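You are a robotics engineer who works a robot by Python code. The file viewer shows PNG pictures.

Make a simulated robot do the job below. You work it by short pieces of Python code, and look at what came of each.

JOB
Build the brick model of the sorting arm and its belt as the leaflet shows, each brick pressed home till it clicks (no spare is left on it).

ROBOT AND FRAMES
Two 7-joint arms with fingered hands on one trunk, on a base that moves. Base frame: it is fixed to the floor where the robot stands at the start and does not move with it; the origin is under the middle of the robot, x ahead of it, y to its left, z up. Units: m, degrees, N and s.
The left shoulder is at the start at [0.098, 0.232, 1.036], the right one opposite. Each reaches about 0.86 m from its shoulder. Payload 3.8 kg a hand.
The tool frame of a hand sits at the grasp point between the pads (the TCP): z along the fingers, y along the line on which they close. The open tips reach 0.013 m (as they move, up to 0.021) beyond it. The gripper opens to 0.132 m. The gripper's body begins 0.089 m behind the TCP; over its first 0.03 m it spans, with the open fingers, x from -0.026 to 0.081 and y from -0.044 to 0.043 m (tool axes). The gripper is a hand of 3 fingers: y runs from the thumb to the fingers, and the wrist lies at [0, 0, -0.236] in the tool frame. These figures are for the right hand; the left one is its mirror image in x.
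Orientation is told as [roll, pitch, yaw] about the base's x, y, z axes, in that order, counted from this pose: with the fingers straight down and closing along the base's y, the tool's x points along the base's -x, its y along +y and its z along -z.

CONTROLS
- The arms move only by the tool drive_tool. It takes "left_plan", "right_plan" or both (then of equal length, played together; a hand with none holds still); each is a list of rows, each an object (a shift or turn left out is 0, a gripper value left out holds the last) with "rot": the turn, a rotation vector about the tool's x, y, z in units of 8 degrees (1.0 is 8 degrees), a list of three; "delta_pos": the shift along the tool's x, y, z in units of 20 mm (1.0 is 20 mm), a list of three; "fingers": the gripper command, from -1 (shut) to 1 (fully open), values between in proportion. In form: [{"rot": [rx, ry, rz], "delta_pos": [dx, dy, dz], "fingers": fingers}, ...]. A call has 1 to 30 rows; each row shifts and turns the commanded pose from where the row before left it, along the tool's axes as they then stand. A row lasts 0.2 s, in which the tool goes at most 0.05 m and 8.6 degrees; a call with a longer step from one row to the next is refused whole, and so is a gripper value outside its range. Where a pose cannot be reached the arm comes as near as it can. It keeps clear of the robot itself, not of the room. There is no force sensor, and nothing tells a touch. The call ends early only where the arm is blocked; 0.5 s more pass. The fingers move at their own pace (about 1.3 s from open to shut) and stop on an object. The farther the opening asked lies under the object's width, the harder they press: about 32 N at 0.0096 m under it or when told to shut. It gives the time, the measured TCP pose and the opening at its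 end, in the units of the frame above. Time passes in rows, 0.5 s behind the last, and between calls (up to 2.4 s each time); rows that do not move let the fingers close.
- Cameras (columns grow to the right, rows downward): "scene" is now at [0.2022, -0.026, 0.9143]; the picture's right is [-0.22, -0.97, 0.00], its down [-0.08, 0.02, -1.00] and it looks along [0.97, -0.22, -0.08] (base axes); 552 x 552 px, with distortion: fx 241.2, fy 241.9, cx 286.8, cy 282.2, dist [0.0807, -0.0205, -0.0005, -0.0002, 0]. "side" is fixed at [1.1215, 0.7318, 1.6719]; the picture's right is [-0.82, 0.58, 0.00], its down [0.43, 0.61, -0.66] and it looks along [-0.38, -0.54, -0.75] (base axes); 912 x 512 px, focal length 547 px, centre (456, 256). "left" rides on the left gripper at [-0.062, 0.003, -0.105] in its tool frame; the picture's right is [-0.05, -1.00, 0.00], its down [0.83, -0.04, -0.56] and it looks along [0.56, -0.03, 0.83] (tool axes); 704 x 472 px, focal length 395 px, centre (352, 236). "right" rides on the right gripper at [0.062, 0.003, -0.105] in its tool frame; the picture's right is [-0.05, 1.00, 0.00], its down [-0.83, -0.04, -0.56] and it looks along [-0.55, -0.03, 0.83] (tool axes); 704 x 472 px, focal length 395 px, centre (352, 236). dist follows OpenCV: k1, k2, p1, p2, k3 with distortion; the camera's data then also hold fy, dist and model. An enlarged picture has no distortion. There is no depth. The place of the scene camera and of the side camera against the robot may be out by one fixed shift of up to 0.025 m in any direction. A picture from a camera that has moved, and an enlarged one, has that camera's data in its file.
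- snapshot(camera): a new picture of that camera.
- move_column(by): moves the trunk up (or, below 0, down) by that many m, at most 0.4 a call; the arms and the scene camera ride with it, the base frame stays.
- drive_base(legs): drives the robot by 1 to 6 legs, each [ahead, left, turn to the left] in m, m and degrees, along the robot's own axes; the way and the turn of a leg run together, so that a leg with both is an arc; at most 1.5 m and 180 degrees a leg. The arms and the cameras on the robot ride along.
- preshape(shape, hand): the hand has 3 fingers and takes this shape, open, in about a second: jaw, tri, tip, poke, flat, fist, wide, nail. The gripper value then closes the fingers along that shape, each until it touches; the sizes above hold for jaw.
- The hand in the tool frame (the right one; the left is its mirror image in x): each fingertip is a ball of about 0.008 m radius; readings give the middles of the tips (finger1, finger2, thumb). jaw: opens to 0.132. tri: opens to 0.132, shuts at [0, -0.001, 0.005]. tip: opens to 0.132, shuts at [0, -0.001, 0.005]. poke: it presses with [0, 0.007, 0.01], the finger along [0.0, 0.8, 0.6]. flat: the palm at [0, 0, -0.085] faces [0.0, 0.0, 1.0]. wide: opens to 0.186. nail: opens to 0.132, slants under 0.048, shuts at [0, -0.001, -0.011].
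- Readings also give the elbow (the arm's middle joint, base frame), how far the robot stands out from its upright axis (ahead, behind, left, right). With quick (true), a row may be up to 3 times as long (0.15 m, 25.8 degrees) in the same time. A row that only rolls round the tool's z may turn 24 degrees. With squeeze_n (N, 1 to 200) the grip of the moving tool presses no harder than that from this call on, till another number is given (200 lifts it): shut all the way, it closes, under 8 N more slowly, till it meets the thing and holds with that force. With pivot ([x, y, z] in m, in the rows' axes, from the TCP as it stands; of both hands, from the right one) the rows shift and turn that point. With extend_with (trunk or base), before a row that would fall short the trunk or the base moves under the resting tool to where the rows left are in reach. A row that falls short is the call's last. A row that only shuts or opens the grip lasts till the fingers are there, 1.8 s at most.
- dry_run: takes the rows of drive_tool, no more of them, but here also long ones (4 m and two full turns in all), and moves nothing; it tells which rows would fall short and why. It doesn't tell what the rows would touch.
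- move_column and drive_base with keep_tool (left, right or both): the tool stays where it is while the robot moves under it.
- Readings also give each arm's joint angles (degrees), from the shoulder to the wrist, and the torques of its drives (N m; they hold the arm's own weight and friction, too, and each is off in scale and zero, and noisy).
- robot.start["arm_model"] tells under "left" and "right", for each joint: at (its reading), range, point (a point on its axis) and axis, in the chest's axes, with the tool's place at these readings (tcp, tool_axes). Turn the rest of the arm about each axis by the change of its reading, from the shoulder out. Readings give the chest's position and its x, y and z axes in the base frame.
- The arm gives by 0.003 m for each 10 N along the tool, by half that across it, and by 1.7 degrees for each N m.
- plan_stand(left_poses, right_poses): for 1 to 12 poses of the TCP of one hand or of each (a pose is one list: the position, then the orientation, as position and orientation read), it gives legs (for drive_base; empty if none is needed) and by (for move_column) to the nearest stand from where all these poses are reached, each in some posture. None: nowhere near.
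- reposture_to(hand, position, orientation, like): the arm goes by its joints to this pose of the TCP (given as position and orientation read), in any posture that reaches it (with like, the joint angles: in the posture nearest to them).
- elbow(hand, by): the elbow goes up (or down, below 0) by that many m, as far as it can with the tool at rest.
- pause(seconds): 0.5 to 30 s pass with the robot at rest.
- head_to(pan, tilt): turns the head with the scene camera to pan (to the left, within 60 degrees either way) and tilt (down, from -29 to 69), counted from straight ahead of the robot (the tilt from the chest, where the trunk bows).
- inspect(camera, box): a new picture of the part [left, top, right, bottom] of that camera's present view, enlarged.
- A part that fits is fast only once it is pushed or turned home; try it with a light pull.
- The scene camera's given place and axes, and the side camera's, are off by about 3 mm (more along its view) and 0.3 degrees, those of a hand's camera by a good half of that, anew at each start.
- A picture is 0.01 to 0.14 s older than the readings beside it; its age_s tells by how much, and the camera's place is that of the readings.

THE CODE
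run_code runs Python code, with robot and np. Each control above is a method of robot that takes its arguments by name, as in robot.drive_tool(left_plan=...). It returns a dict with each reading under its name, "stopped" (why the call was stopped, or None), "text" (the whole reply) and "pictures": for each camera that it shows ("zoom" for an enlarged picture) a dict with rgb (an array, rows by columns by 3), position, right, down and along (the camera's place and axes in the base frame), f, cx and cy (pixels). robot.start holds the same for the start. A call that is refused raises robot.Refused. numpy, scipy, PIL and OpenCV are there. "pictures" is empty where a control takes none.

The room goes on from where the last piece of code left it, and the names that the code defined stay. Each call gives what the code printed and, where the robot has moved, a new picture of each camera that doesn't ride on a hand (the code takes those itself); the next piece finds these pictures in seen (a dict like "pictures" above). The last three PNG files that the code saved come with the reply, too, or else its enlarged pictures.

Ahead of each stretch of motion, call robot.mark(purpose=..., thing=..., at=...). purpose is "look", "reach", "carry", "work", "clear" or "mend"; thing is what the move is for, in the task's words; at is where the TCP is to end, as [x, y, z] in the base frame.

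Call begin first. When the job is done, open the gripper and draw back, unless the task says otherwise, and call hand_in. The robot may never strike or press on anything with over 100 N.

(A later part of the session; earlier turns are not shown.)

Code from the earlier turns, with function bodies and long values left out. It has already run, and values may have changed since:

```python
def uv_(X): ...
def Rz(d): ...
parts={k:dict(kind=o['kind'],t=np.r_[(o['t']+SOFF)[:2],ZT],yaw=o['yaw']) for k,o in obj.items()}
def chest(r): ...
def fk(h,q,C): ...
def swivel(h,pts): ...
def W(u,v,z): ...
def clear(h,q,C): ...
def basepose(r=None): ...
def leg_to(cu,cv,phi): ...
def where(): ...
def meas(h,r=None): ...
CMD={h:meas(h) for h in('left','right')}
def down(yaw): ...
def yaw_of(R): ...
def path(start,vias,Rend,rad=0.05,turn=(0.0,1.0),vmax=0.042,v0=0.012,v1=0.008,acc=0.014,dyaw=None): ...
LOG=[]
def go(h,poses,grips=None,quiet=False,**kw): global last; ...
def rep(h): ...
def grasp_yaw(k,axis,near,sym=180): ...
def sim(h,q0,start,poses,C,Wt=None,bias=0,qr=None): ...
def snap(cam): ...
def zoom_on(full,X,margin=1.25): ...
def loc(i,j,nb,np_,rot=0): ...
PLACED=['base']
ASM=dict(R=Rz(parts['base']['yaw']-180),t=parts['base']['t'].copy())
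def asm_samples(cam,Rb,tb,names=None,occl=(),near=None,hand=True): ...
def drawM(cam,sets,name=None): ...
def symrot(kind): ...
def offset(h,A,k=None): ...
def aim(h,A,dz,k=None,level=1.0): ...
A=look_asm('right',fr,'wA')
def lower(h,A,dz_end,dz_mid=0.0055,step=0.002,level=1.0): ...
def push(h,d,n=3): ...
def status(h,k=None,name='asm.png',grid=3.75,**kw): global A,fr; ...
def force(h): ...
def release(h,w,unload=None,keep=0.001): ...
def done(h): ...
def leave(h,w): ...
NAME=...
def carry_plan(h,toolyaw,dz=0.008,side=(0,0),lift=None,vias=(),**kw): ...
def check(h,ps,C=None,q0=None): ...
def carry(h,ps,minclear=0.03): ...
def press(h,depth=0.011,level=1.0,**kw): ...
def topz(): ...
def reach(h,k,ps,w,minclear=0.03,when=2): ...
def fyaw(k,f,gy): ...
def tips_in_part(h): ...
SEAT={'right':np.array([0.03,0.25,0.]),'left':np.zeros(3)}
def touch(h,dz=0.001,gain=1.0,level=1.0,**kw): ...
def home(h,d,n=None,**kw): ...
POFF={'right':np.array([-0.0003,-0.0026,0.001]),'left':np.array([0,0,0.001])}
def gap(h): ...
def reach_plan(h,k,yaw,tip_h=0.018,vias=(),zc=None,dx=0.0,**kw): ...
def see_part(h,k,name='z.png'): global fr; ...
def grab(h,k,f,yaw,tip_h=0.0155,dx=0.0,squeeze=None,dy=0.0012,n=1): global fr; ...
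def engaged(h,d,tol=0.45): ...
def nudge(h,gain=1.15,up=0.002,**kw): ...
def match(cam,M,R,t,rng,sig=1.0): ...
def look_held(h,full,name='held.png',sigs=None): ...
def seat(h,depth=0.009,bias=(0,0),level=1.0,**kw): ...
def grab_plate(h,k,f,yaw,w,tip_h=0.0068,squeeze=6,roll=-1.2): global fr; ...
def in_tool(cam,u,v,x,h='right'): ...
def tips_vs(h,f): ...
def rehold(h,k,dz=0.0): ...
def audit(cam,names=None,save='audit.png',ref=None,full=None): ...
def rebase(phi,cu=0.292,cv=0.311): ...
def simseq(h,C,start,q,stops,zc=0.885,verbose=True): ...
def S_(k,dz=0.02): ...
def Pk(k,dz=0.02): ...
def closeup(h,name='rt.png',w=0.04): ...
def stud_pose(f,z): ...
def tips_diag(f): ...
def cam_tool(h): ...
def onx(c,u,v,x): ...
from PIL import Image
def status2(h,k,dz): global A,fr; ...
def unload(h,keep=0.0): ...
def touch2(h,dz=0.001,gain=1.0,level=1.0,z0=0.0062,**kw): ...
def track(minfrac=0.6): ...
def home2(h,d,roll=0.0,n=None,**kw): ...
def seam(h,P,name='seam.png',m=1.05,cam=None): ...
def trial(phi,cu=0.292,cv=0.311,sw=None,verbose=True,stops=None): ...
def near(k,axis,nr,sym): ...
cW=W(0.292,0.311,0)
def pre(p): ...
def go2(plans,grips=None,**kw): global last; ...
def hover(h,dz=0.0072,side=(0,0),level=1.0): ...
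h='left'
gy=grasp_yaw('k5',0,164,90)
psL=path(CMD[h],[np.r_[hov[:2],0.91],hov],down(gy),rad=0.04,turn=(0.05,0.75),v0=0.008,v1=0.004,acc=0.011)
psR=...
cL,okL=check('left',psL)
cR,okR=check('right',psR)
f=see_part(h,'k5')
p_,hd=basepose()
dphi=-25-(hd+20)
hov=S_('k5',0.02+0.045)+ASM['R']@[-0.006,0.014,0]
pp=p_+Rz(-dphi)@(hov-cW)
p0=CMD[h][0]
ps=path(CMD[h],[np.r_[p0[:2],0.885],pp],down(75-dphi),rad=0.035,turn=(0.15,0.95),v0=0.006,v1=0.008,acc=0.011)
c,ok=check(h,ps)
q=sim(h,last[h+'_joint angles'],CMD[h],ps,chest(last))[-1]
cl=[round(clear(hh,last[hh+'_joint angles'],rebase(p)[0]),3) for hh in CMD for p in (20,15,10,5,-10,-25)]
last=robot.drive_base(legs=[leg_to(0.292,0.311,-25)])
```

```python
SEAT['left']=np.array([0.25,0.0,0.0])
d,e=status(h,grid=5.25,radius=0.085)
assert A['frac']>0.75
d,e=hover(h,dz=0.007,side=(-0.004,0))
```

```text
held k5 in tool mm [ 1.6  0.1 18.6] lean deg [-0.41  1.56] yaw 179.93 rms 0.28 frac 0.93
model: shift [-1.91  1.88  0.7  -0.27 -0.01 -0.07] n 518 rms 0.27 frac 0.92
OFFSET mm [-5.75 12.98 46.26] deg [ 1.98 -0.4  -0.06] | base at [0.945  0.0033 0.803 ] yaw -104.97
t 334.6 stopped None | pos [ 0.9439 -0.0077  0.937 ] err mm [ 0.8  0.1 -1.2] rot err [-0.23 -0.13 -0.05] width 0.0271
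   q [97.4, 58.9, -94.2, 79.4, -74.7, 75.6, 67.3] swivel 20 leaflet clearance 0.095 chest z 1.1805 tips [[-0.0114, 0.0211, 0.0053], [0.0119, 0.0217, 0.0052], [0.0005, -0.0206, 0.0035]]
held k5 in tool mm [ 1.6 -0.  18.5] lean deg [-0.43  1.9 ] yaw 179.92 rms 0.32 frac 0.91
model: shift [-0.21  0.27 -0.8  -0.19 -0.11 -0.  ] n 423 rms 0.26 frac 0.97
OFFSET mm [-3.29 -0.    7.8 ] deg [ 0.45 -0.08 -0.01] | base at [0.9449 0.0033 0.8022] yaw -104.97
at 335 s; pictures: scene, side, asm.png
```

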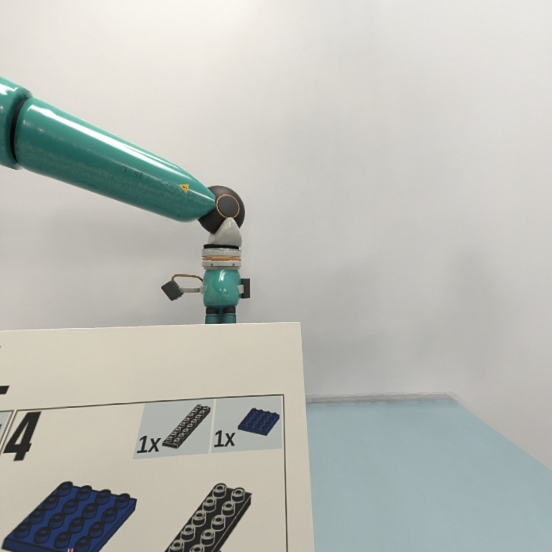

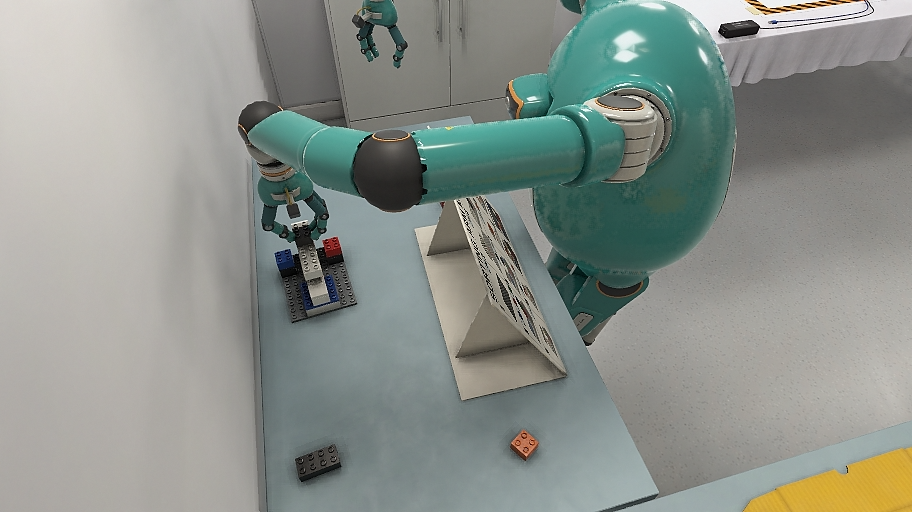

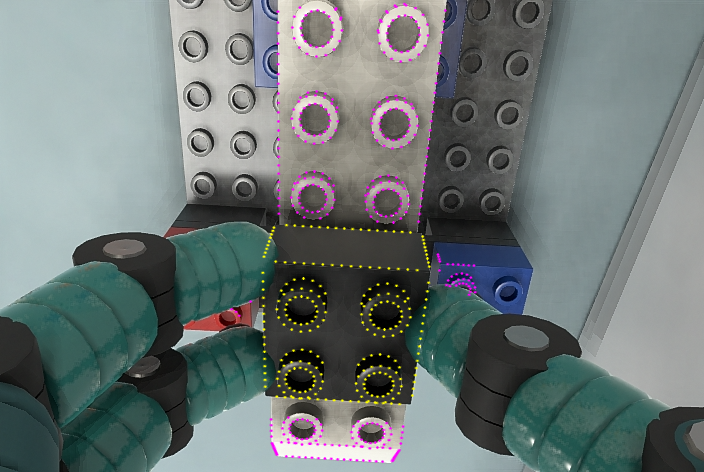

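```python
d,e=touch2(h,dz=0.0008,gain=np.array([1.0,0.8]),z0=0.0066)
if engaged(h,d): d,e=home2(h,0.013,roll=1.0)
```

```text
t 335.9 stopped None | pos [ 0.9436 -0.0111  0.9319] err mm [1.3 0.2 0.7] rot err [-0.26 -0.27 -0.06] width 0.0272
   q [96.8, 58.0, -94.1, 78.2, -74.5, 75.5, 66.8] swivel 20 leaflet clearance 0.092 chest z 1.1798 tips [[-0.0114, 0.0211, 0.0053], [0.0119, 0.0217, 0.0052], [0.0005, -0.0206, 0.0035]]
held k5 in tool mm [ 1.7 -0.  18.2] lean deg [-0.87  1.77] yaw 179.85 rms 0.35 frac 0.93
model: shift [-1.04  1.66  0.07 -0.16 -0.05 -0.02] n 394 rms 0.22 frac 0.97
OFFSET mm [0.42 0.07 2.65] deg [-0.11 -0.53  0.09] | base at [0.9465 0.0039 0.8022] yaw -104.99
force on the world N [ 0.4 -1.4 -4.6]
t 337.2 stopped None | pos [ 0.9426 -0.0117  0.9275] err mm [ 0.3 -0.4  9.3] rot err [-0.18 -0.4   0.14] width 0.0281
   q [96.0, 56.9, -93.8, 75.9, -73.7, 76.0, 65.5] swivel 20 leaflet clearance 0.091 chest z 1.1815 tips [[-0.012, 0.0222, 0.0051], [0.0116, 0.0221, 0.0052], [-0.0001, -0.0198, 0.0038]]
held k5 in tool mm [ 1.4  0.5 16.8] lean deg [-0.92  3.04] yaw -179.99 rms 0.32 frac 0.91
model: shift [ 0.2   0.15 -0.07 -0.22 -0.03  0.04] n 407 rms 0.24 frac 0.98
OFFSET mm [ 0.41  0.07 -0.34] deg [ 0.34 -0.52  0.04] | base at [0.9446 0.0031 0.8021] yaw -104.93
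force on the world N [ -1.   -4.6 -22. ]
[[13.2, 21.0, 13.1], [-10.4, 20.9, 12.6], [1.3, -21.0, 12.0]]
gap -0.08 mm (raw -0.34)
at 337 s; pictures: scene, side, asm.png
```

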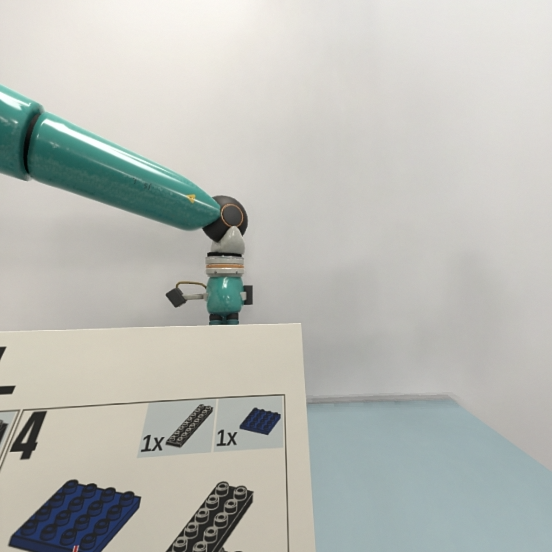

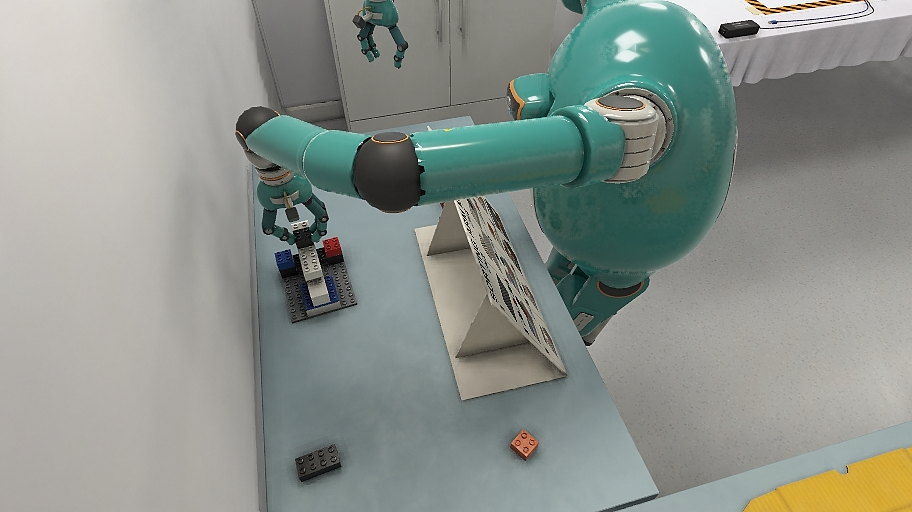

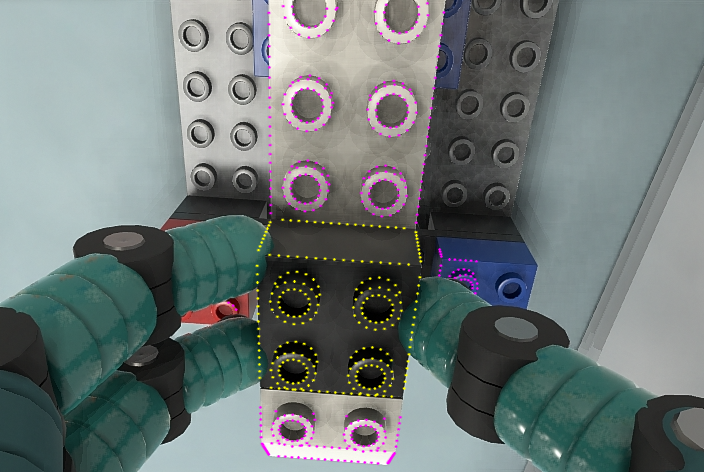

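```python
leave(h,0.056)
C=chest(last);q0=np.array(last['left_joint angles'],float)
def seq(q0,gy,via,zc=0.965):
    ps=reach_plan(h,'o2',gy,zc=zc,vias=[W(via[0],via[1],zc)],rad=0.03)
    qs=sim(h,q0,CMD[h],ps,C);cl=[clear(h,q,C) for q in qs]
    back=path(ps[-1],[np.r_[ps[-1][0][:2],zc],W(via[0],via[1],zc),np.r_[S_('o2')[:2],zc],S_('o2',0.028)],down(75),rad=0.03,turn=(0.12,0.85))
    qb=sim(h,qs[-1],ps[-1],back,C);cb=[clear(h,q,C) for q in qb]
    print('gy %.0f via'%gy,via,len(ps),'clear there %.3f back %.3f'%(min(cl),min(cb)),'swivel',np.round([swivel(h,fk(h,q,C)[2]) for q in qs[::3]+qs[-1:]+qb[::4]+qb[-1:]]),'q',qs[-1].round(0),'err %.1f'%(1000*np.linalg.norm(fk(h,qs[-1],C)[0]-ps[-1][0])))
    return ps
for gy in (100.9,10.9):
    for via in ((0.74,0.76),(0.76,0.79)):
        ps=seq(q0,grasp_yaw('o2',0,gy,90),via)
```

```text
gy 101 via (0.74, 0.76) 21 clear there -0.002 back 0.010 swivel [20. 20. 20. 21. 23. -4. 65. 68. 66. 46. 33. 13. -0. -1.] q [  39.  128. -100.  129.  -96.   21.   67.] err 1.5
gy 101 via (0.76, 0.79) 22 clear there 0.046 back 0.005 swivel [ 20.  20.  20.  22.  25.  24.  69.  74.  74.  73.  70.  48.   9. -14.
 -17.] q [ 20. 127. -85. 129. -94.  15.  69.] err 1.5
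gy 11 via (0.74, 0.76) 21 clear there 0.024 back 0.014 swivel [ 20.  19.  20.  21.  23.  46.  79.  83.  81.  55.  41.   5. -13. -13.] q [ -5. 130. -65. 129. -87.   6. -23.] err 1.5
gy 11 via (0.76, 0.79) 22 clear there 0.045 back 0.035 swivel [20. 19. 20. 22. 25. 23. 74. 81. 81. 80. 42. 34. 18.  4.  2.] q [ -0. 129. -69. 129. -89.   8. -22.] err 1.5
at 340 s; pictures: scene, side
```

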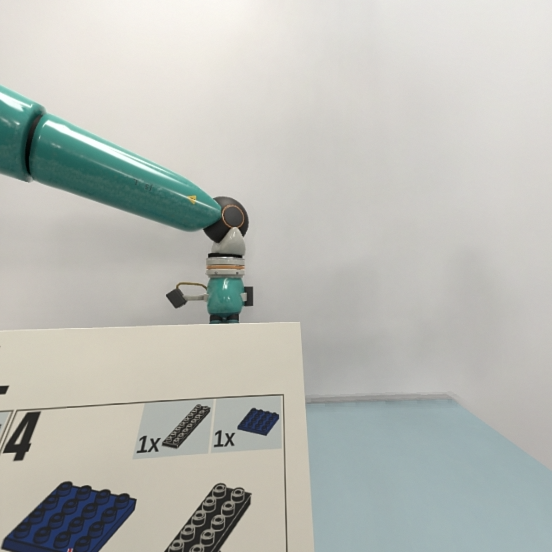

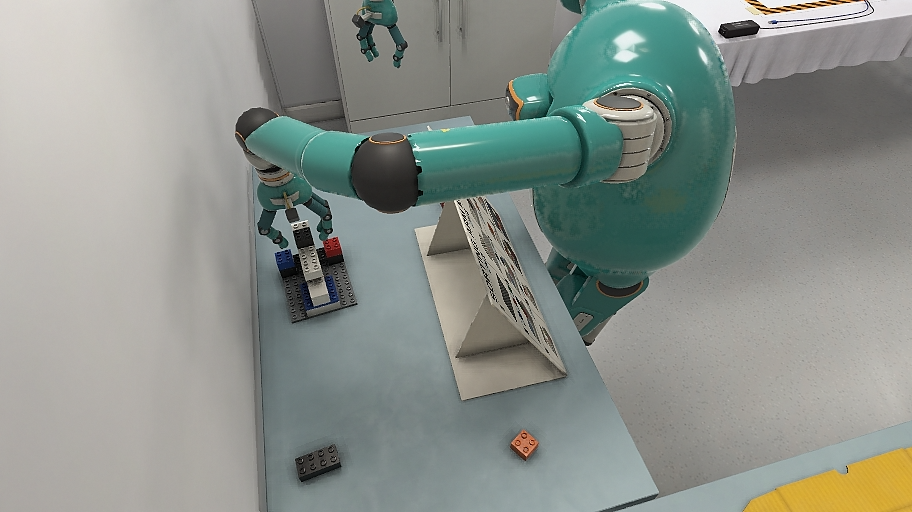

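```python
C0_=chest(last);p0=CMD[h][0]
lift=path(CMD[h],[np.r_[p0[:2],0.965]],down(yaw_of(CMD[h][1])),v0=0.006,v1=0.006,acc=0.008)
ql=sim(h,q0,CMD[h],lift,C0_)[-1]
def seq2(phi,gy,via,ql,zlow=0.885,zc=0.965):
    C,cm=rebase(phi);p_,hd=basepose();dR=Rz(phi-20-hd);st=(cW+dR@(lift[-1][0]-p_)*[1,1,0]+[0,0,lift[-1][0][2]],dR@lift[-1][1])
    hov=Pk('o2',0.024)
    ps=path(st,[W(via[0],via[1],zlow+0.015),np.r_[hov[:2],zlow],hov],down(gy),rad=0.035,turn=(0.1,0.85))
    qs=sim(h,ql,st,ps,C);cl=[clear(h,q,C) for q in qs]
    back=path(ps[-1],[np.r_[hov[:2],zlow],W(via[0],via[1],zlow+0.015),S_('o2',0.05)+ASM['R']@[-0.07,0,0],S_('o2',0.05),S_('o2',0.028)],down(75),rad=0.03,turn=(0.12,0.85))
    qb=sim(h,qs[-1],ps[-1],back,C);cb=[clear(h,q,C) for q in qb]
    print('phi',phi,'gy %.0f via'%gy,via,len(ps),len(back),'clear there %.3f back %.3f'%(min(cl),min(cb)),'swivel',np.round([swivel(h,fk(h,q,C)[2]) for q in qs[::3]+qs[-1:]+qb[::4]+qb[-1:]]),'\n   q',qs[-1].round(0),'q2 max %.0f'%max(q[1] for q in qs+qb),'end',qb[-1].round(0),'err %.1f'%(1000*np.linalg.norm(fk(h,qb[-1],C)[0]-back[-1][0])))
for phi in (-16,-13,-10,-7):
    seq2(phi,100.9,(0.735,0.745),ql)
```

```text
phi -16 gy 101 via (0.735, 0.745) 15 17 clear there 0.046 back 0.046 swivel [20. 21. 25. 31. 39. 46. 43. 31. 24. 20. 20. 20.] 
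   q [  76.  121. -118.  125.  -97.   40.   64.] q2 max 128 end [ 98.  52. -94.  75. -76.  76.  62.] err 1.5
phi -13 gy 101 via (0.735, 0.745) 15 17 clear there 0.047 back 0.046 swivel [20. 21. 25. 30. 38. 44. 41. 30. 23. 20. 20. 20.] 
   q [  76.  117. -115.  124.  -96.   42.   65.] q2 max 124 end [ 99.  47. -93.  71. -76.  76.  59.] err 1.5
phi -10 gy 101 via (0.735, 0.745) 14 17 clear there 0.046 back 0.046 swivel [20. 21. 25. 30. 40. 42. 39. 29. 23. 20. 19. 19.] 
   q [  76.  113. -112.  123.  -96.   44.   65.] q2 max 120 end [100.  42. -93.  66. -75.  77.  57.] err 1.5
phi -7 gy 101 via (0.735, 0.745) 13 17 clear there 0.046 back 0.046 swivel [20. 22. 26. 30. 40. 40. 38. 28. 22. 19. 19. 19.] 
   q [  77.  109. -110.  121.  -95.   46.   65.] q2 max 115 end [100.  37. -92.  61. -75.  78.  54.] err 1.5
at 340 s; pictures: none, as the robot has not moved
```

```python
for via in ((0.735,0.745),(0.72,0.74),(0.745,0.73)):
    seq2(-25,100.9,via,ql,zlow=0.862)
seq2(-19,100.9,(0.735,0.745),ql,zlow=0.862)
print([(L['q0'][1],L['q1'],np.round(sim(L['h'],L['q0'],L['start'],L['poses'],L['C'])[-1],0).tolist()) for L in LOG if L['h']=='left' and len(L['poses'])>=15][-3:])
```

```text
phi -25 gy 101 via (0.735, 0.745) 17 16 clear there 0.047 back 0.047 swivel [20. 21. 25. 31. 39. 50. 52. 49. 36. 25. 20. 21.] 
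   q [  74.  133. -127.  127.  -98.   35.   61.] q2 max 137 end [ 97.  67. -95.  87. -77.  74.  67.] err 1.5
phi -25 gy 101 via (0.72, 0.74) 17 16 clear there 0.043 back 0.045 swivel [20. 21. 24. 30. 39. 49. 52. 48. 35. 25. 20. 21.] 
   q [  75.  133. -127.  127.  -98.   35.   61.] q2 max 137 end [ 97.  67. -95.  87. -77.  74.  67.] err 1.5
phi -25 gy 101 via (0.745, 0.73) 17 16 clear there 0.041 back 0.042 swivel [20. 21. 25. 31. 39. 50. 53. 49. 36. 25. 20. 21.] 
   q [  74.  133. -126.  127.  -98.   34.   61.] q2 max 137 end [ 97.  67. -95.  87. -77.  74.  67.] err 1.5
phi -19 gy 101 via (0.735, 0.745) 16 16 clear there 0.046 back 0.047 swivel [20. 21. 25. 32. 39. 49. 49. 45. 34. 24. 20. 20.] 
   q [  73.  125. -119.  126.  -97.   38.   64.] q2 max 129 end [ 98.  57. -94.  79. -76.  75.  64.] err 1.5
[(103.9, [97.3, 48.4, -105.6, 71.3, -69.9, 63.3, 155.4], [100.0, 48.0, -111.0, 72.0, -66.0, 60.0, 154.0]), (58.6, [86.1, 118.7, -125.4, 113.0, -86.2, 43.2, 67.9], [99.0, 121.0, -136.0, 113.0, -89.0, 46.0, 69.0]), (118.3, [94.7, 63.4, -97.4, 85.0, -77.5, 69.4, 67.7], [96.0, 63.0, -100.0, 85.0, -76.0, 68.0, 67.0])]
at 340 s; pictures: none, as the robot has not moved
```

```python
gy=grasp_yaw('o2',0,101,90);hov=parts['o2']['t']+np.array([-0.0015,-0.001,0.0005])+[0,0,0.023]+down(gy)@[0,0.001,0]
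ps=path(CMD[h],[np.r_[p0[:2],0.965],W(0.735,0.748,0.877),np.r_[hov[:2],0.864],hov],down(gy),rad=0.03,turn=(0.12,0.8),v0=0.008,v1=0.004,acc=0.011,vmax=0.038)
print([ (np.round(uv_(p[0]),3).tolist(),round(yaw_of(p[1]))) for p in ps])
f=reach(h,'o2',ps,0.056,minclear=0.04);track(0.45);r_=audit('side',['w82','s1','k5'],save=None)
```

```text
[([0.889, 0.312, 0.94], 75), ([0.885, 0.323, 0.959], 75), ([0.874, 0.355, 0.956], 75), ([0.862, 0.389, 0.949], 76), ([0.85, 0.424, 0.942], 78), ([0.837, 0.458, 0.935], 80), ([0.825, 0.493, 0.928], 82), ([0.813, 0.528, 0.921], 85), ([0.801, 0.562, 0.914], 88), ([0.788, 0.597, 0.907], 90), ([0.776, 0.631, 0.9], 93), ([0.764, 0.666, 0.894], 95), ([0.752, 0.701, 0.887], 97), ([0.737, 0.734, 0.88], 99), ([0.705, 0.749, 0.874], 101), ([0.668, 0.751, 0.87], 101), ([0.631, 0.752, 0.867], 101), ([0.605, 0.753, 0.853], 101), ([0.601, 0.753, 0.834], 101), ([0.601, 0.753, 0.824], 101)]
20 rows; min clearance 0.045; swivel [20. 20. 23. 27. 34. 41. 51. 53.] end q [  73.  133. -126.  128. -100.   34.   64.]
every row is in reach
t 344.6 stopped None | pos [0.8237 0.5043 0.8229] err mm [ 1.6  1.9 -1.4] rot err [-0.08 -0.12 -0.04] width 0.0559
   q [69.0, 131.6, -123.6, 128.1, -98.8, 31.6, 63.5] swivel 56 leaflet clearance 0.049 chest z 1.1798 tips [[-0.0121, 0.0359, 0.0056], [0.0119, 0.0363, 0.0044], [-0.0002, -0.0375, 0.0039]]
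seen o2 [0.5 0.6 0.2] yaw -0.27 rms 0.47 frac 0.92 in tool [ 0.4  0.2 20.6]
track: base [0.9458 0.0035 0.8001] yaw -104.89 frac 0.97
base [0.9458 0.0034 0.7999] yaw -104.91 rms 0.20 frac 0.97
  w82    height 0.12 mm, lean -0.35 -0.09 deg, n 460, frac 0.98
  s1     height 0.45 mm, lean -0.36 -0.53 deg, n 169, frac 0.93
  k5     height 0.63 mm, lean -0.31 -1.25 deg, n 248, frac 0.93
at 345 s; pictures: scene, side, z.png
```

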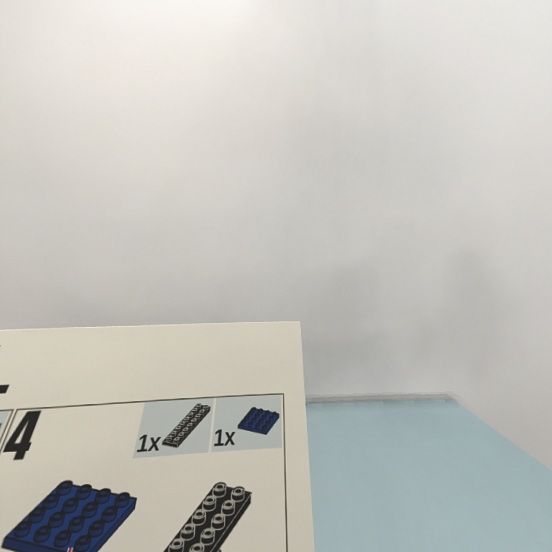

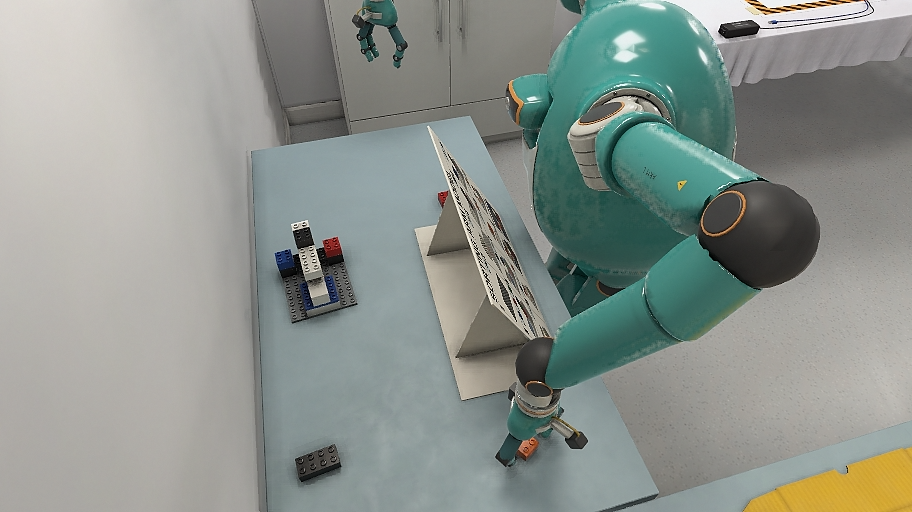

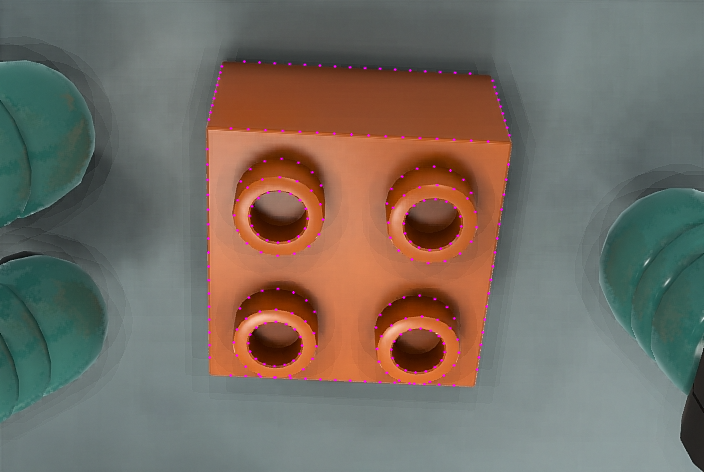

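```python
s=snap('side');P=np.array([[0,-16,108.8],[0,16,108.8],[48,0,133],[48,16,128]])*1e-3@r_[0].T+r_[1]
z=zoom_on(s,P,1.3);print(z['f'] if 'f' in z else z.keys())
M,own=asm_samples(z,r_[0],r_[1],['w82','k5','s1'],hand=False)
im=np.hstack([z['rgb'][:,250:660],drawM(z,[(M,r_[0],r_[1])])[:,250:660]]);Image.fromarray(im).resize((1640,1024),Image.LANCZOS).save('k5.png')
```

```text
3255.3
at 345 s; pictures: k5.png
```

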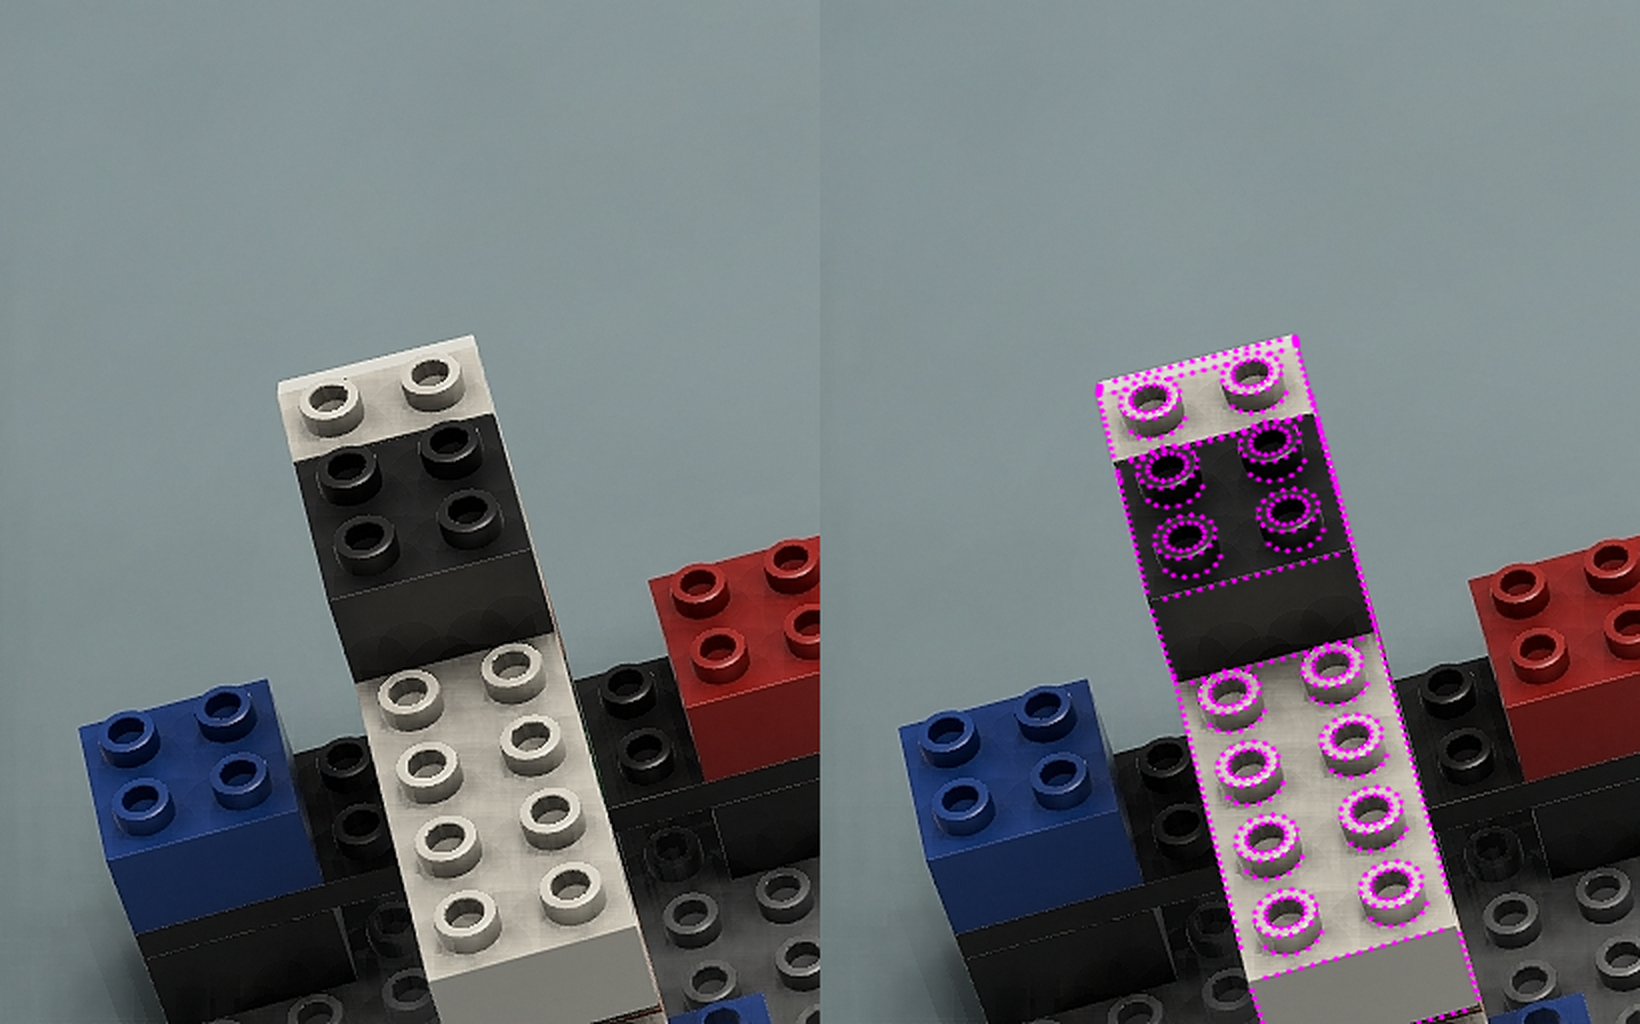

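```python
grab(h,'o2',f,fyaw('o2',f,gy),tip_h=0.015)
ps0=carry_plan(h,75,dz=0.008);pt,Rt=ps0[-1];p0=CMD[h][0];zc=pt[2]+0.022
ps=path(CMD[h],[np.r_[p0[:2],0.864],W(0.735,0.748,0.877),np.r_[(pt+ASM['R']@[-0.075,0,0])[:2],zc],np.r_[pt[:2],zc],pt],Rt,rad=0.025,turn=(0.2,0.85),v0=0.006,v1=0.004,acc=0.011,vmax=0.038)
print([ (np.round(uv_(p[0]),3).tolist(),round(yaw_of(p[1]))) for p in ps])
d,e=carry(h,ps,minclear=0.04)
```

```text
t 346.7 stopped None | pos [0.8232 0.5027 0.8228] err mm [ 2.3  1.  -1. ] rot err [-0.23 -0.09 -0.18] width 0.0282
   q [68.9, 131.5, -123.5, 128.3, -99.0, 31.6, 63.3] swivel 56 leaflet clearance 0.048 chest z 1.1798 tips [[-0.0128, 0.0211, 0.0048], [0.0118, 0.0225, 0.0054], [-0.0003, -0.0202, 0.003]]
held o2 in tool mm [-0.3  0.6 19.2] lean deg [-0.14  1.49] yaw 90.39 rms 0.35 frac 0.87
tips [[20.2, -12.3, 15.0], [21.5, 12.3, 14.4], [-21.2, -0.1, 15.7]]
[([0.6, 0.752, 0.835], 101), ([0.604, 0.752, 0.856], 101), ([0.633, 0.751, 0.867], 101), ([0.67, 0.75, 0.871], 101), ([0.707, 0.749, 0.874], 100), ([0.739, 0.735, 0.88], 98), ([0.755, 0.703, 0.889], 96), ([0.77, 0.67, 0.898], 93), ([0.785, 0.637, 0.906], 90), ([0.8, 0.604, 0.915], 88), ([0.815, 0.571, 0.924], 85), ([0.83, 0.538, 0.932], 82), ([0.845, 0.505, 0.941], 80), ([0.86, 0.472, 0.95], 77), ([0.874, 0.439, 0.958], 76), ([0.881, 0.403, 0.96], 75), ([0.883, 0.373, 0.959], 75), ([0.885, 0.358, 0.947], 75), ([0.885, 0.358, 0.938], 75)]
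19 rows; min clearance 0.046; swivel [54. 43. 35. 26. 21. 18. 18. 18.] end q [ 94.  66. -91.  85. -77.  76.  67.]
every row is in reach
t 350.9 stopped None | pos [0.955  0.033  0.9361] err mm [ 1.3 -0.4 -2. ] rot err [-0.03  0.02  0.04] width 0.0281
   q [93.6, 65.7, -90.5, 85.3, -77.6, 76.2, 67.3] swivel 18 leaflet clearance 0.092 chest z 1.1804 tips [[-0.0128, 0.0211, 0.0048], [0.0118, 0.0225, 0.0054], [-0.0003, -0.0202, 0.003]]
held o2 in tool mm [-0.4  0.3 19.3] lean deg [-0.18  1.77] yaw 90.39 rms 0.33 frac 0.93
model: shift [-0.74  1.15  0.03 -0.12 -0.28 -0.1 ] n 498 rms 0.25 frac 0.93
OFFSET mm [ 1.16 -0.1   5.58] deg [0.42 0.16 0.22] | base at [0.9455 0.0031 0.8023] yaw -105.04
at 351 s; pictures: scene, side, held.png, asm.png
```

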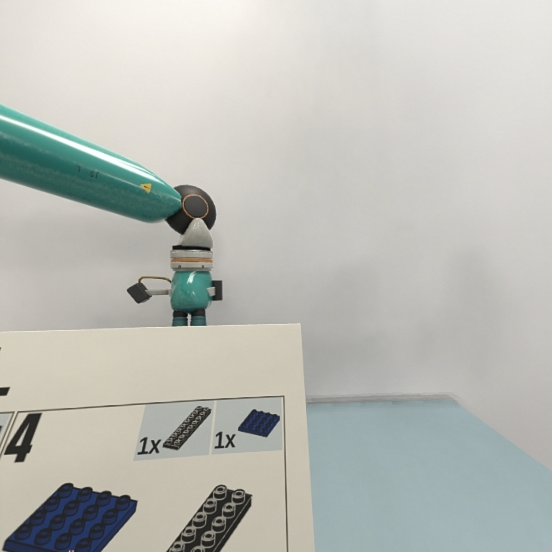

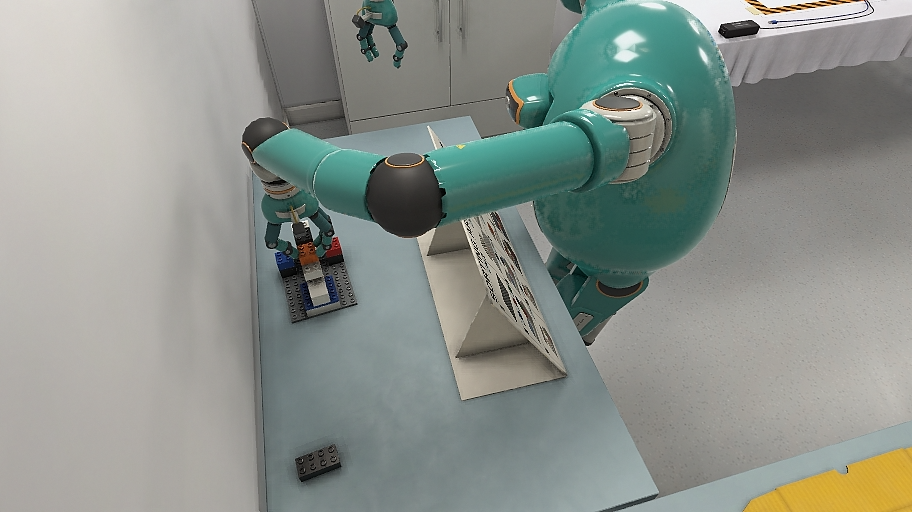

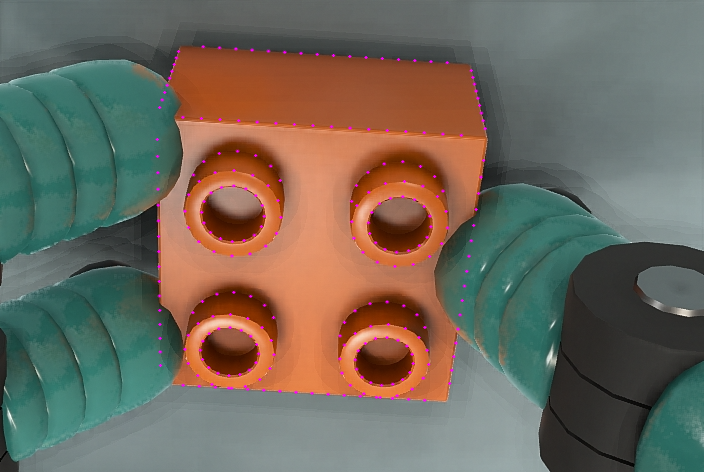

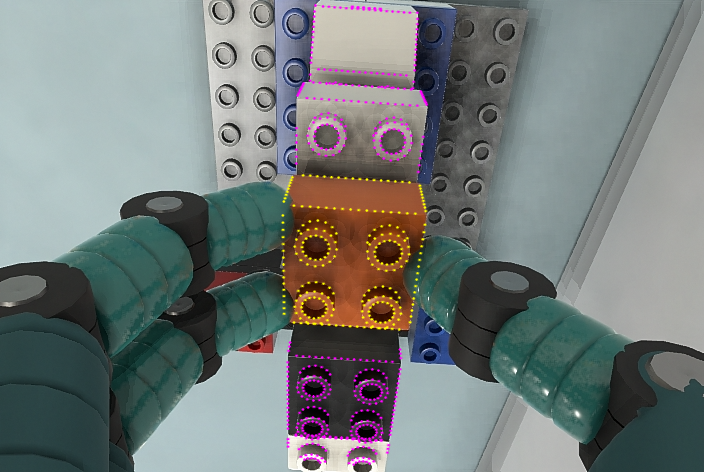

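```python
d,e=touch2(h,dz=0.0006,gain=0.8,z0=0.0056)
if engaged(h,d): d,e=home2(h,0.014,roll=1.0)
```

```text
t 351.8 stopped None | pos [0.9547 0.0334 0.9333] err mm [ 0.6 -0.7  0.2] rot err [ 0.08 -0.14 -0.14] width 0.0281
   q [93.1, 65.5, -90.4, 84.7, -77.4, 76.2, 66.3] swivel 18 leaflet clearance 0.091 chest z 1.1805 tips [[-0.0128, 0.0211, 0.0048], [0.0118, 0.0225, 0.0054], [-0.0003, -0.0202, 0.003]]
held o2 in tool mm [-0.5  0.3 19. ] lean deg [-0.23  1.9 ] yaw 90.15 rms 0.31 frac 0.90
model: shift [-0.52 -0.29 -0.63 -0.12 -0.26  0.03] n 496 rms 0.25 frac 0.93
OFFSET mm [0.23 0.06 3.18] deg [ 0.17  0.14 -0.04] | base at [0.945  0.0033 0.8018] yaw -105.01
force on the world N [ 0.7 -1.7 -5.2]
t 353.0 stopped None | pos [0.9543 0.0328 0.9298] err mm [ 0.2 -1.3 10.7] rot err [-0.43 -0.52  0.06] width 0.0296
   q [92.3, 65.1, -90.1, 83.7, -77.0, 75.9, 65.7] swivel 18 leaflet clearance 0.088 chest z 1.1799 tips [[-0.0118, 0.0225, 0.0047], [0.0119, 0.022, 0.0037], [0.0003, -0.0196, 0.0008]]
held o2 in tool mm [-0.6  0.6 17.7] lean deg [-0.18  2.5 ] yaw 90.32 rms 0.38 frac 0.91
model: shift [-0.19 -0.47 -0.04 -0.07 -0.26  0.02] n 503 rms 0.27 frac 0.91
OFFSET mm [ 0.24  0.08 -0.14] deg [ 0.28 -0.19  0.02] | base at [0.9448 0.003  0.8024] yaw -105.02
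force on the world N [ -0.7  -3.8 -20.6]
[[21.4, -11.0, 14.0], [20.7, 12.7, 14.9], [-20.9, 0.9, 16.0]]
gap -0.15 mm (raw -0.14)
at 353 s; pictures: scene, side, asm.png
```

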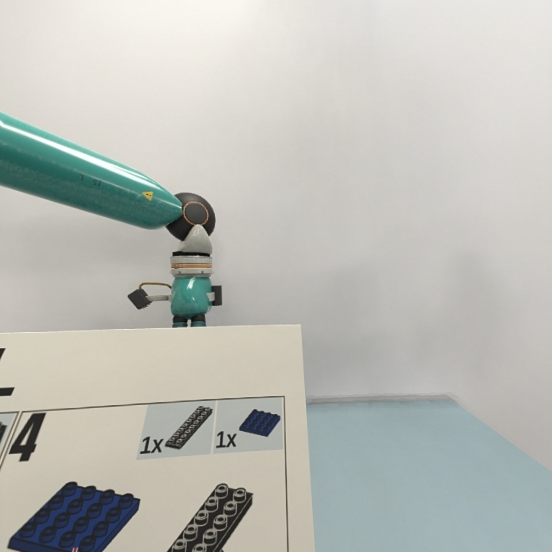

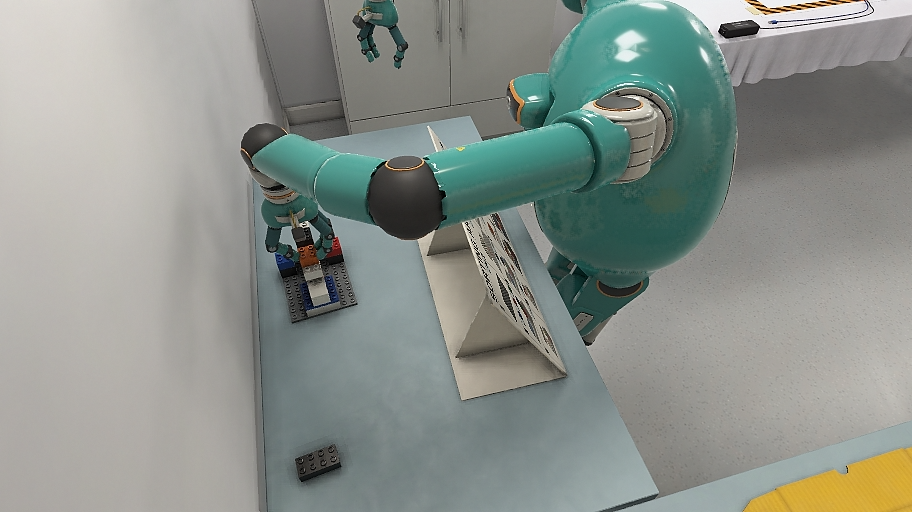

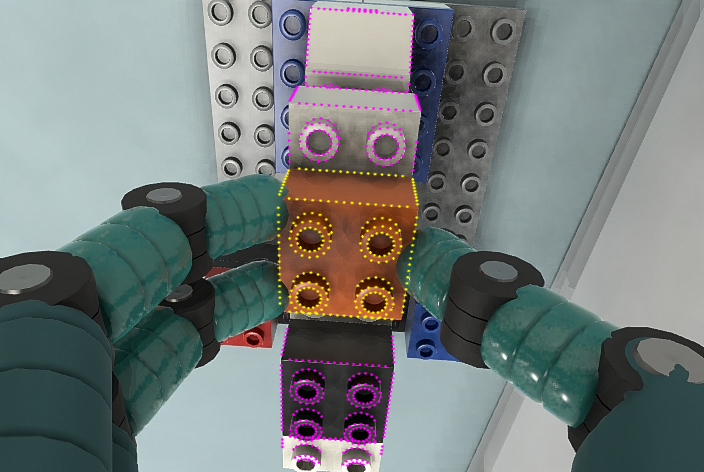

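```python
leave(h,0.056)
p0=CMD[h][0];pe=W(0.785,0.375,1.02)
ps=path(CMD[h],[np.r_[p0[:2],0.985],pe],down(100),rad=0.025,turn=(0.3,1.0),v0=0.008,v1=0.005,acc=0.011)
c,ok=check(h,ps);assert ok and c>0.05
robot.mark(purpose='clear',thing=NAME['o2'],at=list(map(float,pe)))
go(h,ps,[None,None,1.0]+[None]*(len(ps)-3))
track(0.3);fr=snap(h);Image.fromarray(fr['rgb']).save('full.png')
seam(h,[[-80,-16,128],[64,-16,128],[-80,-16,30],[64,-16,50]],'seam.png',m=1.0)
```

```text
7 rows; min clearance 0.091; swivel [17. 16. 16. 16.] end q [103.  79. -89. 112. -75.  81. 108.]
every row is in reach
t 357.0 stopped None | pos [0.8662 0.0849 1.0181] err mm [ 0.3  1.  -1.9] rot err [-0.3  -0.05 -0.2 ] width 0.1319
   q [103.3, 79.4, -88.9, 112.8, -75.1, 80.7, 107.5] swivel 16 leaflet clearance 0.105 chest z 1.1806 tips [[-0.0121, 0.0739, 0.0053], [0.0125, 0.0742, 0.0047], [-0.0002, -0.0745, 0.0046]]
track: base [0.9458 0.0036 0.8002] yaw -104.87 frac 0.97
at 357 s; pictures: scene, side, full.png, seam.png
```

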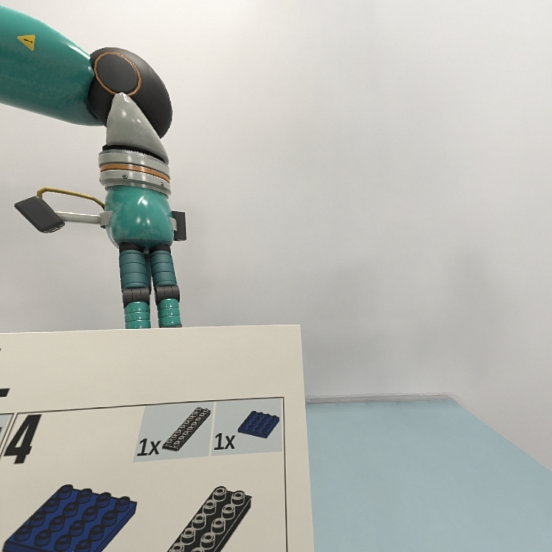

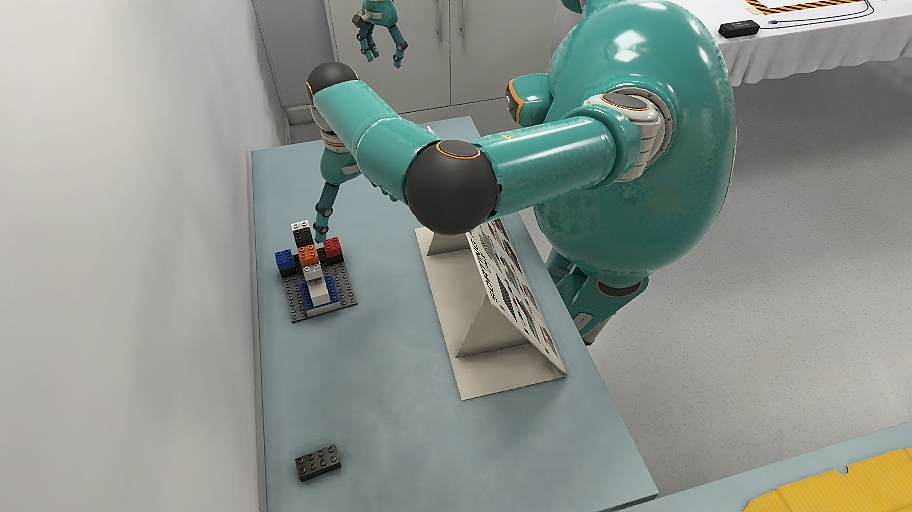

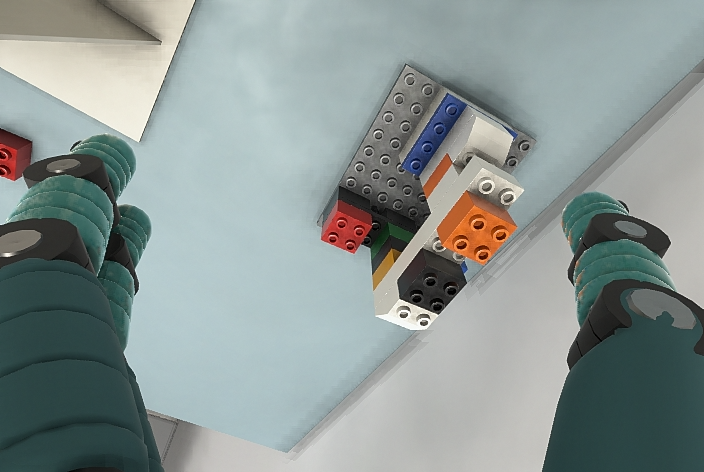

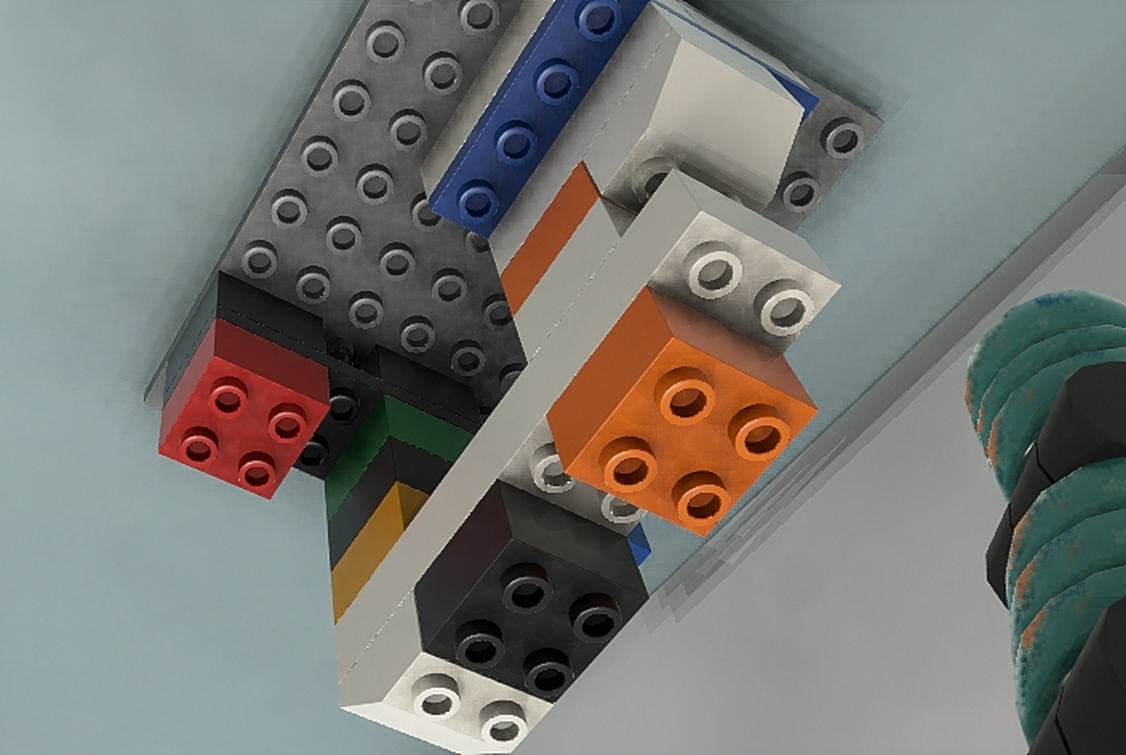

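```python
Rb,tb,z=audit('side',['kp','bp','blue','red','s2','w82','s1','k5','o2'],save='audit.png')
Rb,tb,z=audit('left',['wB','k1','kp','bp','red','green','k4','wC','s2','o1','yellow','w22','w82','s1','k5','o2'],save=None,ref=PLACED)
A=dict(R=Rb,t=tb)
seam(h,[[5,-16,108],[64,-16,108],[32,-16,130],[32,-16,95]],'seam.png',m=1.0)
seam(h,[[-80,-16,51],[-16,-16,51],[-48,-16,110],[-16,-32,10]],'seam2.png',m=1.0)
```

```text
base [0.9457 0.0035 0.8   ] yaw -104.89 rms 0.18 frac 0.97
  kp     height 0.04 mm, lean 0.10 -0.02 deg, n 255, frac 0.85
  bp     height -0.03 mm, lean -0.12 0.16 deg, n 457, frac 0.94
  blue   height 0.30 mm, lean -0.12 -0.53 deg, n 277, frac 0.91
  red    height 0.28 mm, lean -0.25 -0.58 deg, n 248, frac 0.94
  s2     height -0.33 mm, lean -0.05 1.47 deg, n 178, frac 0.86
  w82    height 1.79 mm, lean -0.44 -1.28 deg, n 201, frac 0.86
  s1     height 0.44 mm, lean -0.33 -0.53 deg, n 169, frac 0.93
  k5     height 0.44 mm, lean -0.29 -0.87 deg, n 231, frac 0.96
  o2     height 0.23 mm, lean -0.25 -0.42 deg, n 248, frac 0.91
base [0.9441 0.0042 0.8017] yaw -105.01 rms 0.25 frac 0.86
  wB     height 0.69 mm, lean -0.10 -0.01 deg, n 123, frac 0.87
  k1     height 0.11 mm, lean -0.35 0.91 deg, n 91, frac 0.62
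  kp     height 0.07 mm, lean 0.24 0.64 deg, n 191, frac 0.76
  bp     height 0.50 mm, lean 0.88 -0.02 deg, n 304, frac 0.96
  red    height 0.03 mm, lean 0.22 -0.28 deg, n 281, frac 0.93
  green  height 0.50 mm, lean -0.17 0.09 deg, n 75, frac 0.96
  k4     height 0.64 mm, lean 0.16 -0.32 deg, n 64, frac 0.88
  wC     height 0.40 mm, lean -0.26 0.20 deg, n 123, frac 0.77
  s2     height 0.16 mm, lean 0.29 -0.32 deg, n 138, frac 0.63
  o1     height 0.74 mm, lean 0.47 0.27 deg, n 54, frac 0.81
  yellow height 0.40 mm, lean -0.04 -0.26 deg, n 54, frac 1.00
  w22    height -0.04 mm, lean -1.24 1.08 deg, n 54, frac 0.80
  w82    height 0.26 mm, lean 0.08 -0.21 deg, n 322, frac 0.84
  s1     height 0.27 mm, lean 0.25 -0.38 deg, n 191, frac 0.85
  k5     height 0.44 mm, lean 0.89 -0.55 deg, n 279, frac 0.93
  o2     height 0.01 mm, lean 0.32 -0.07 deg, n 283, frac 0.94
at 357 s; pictures: audit.png, seam.png, seam2.png
```

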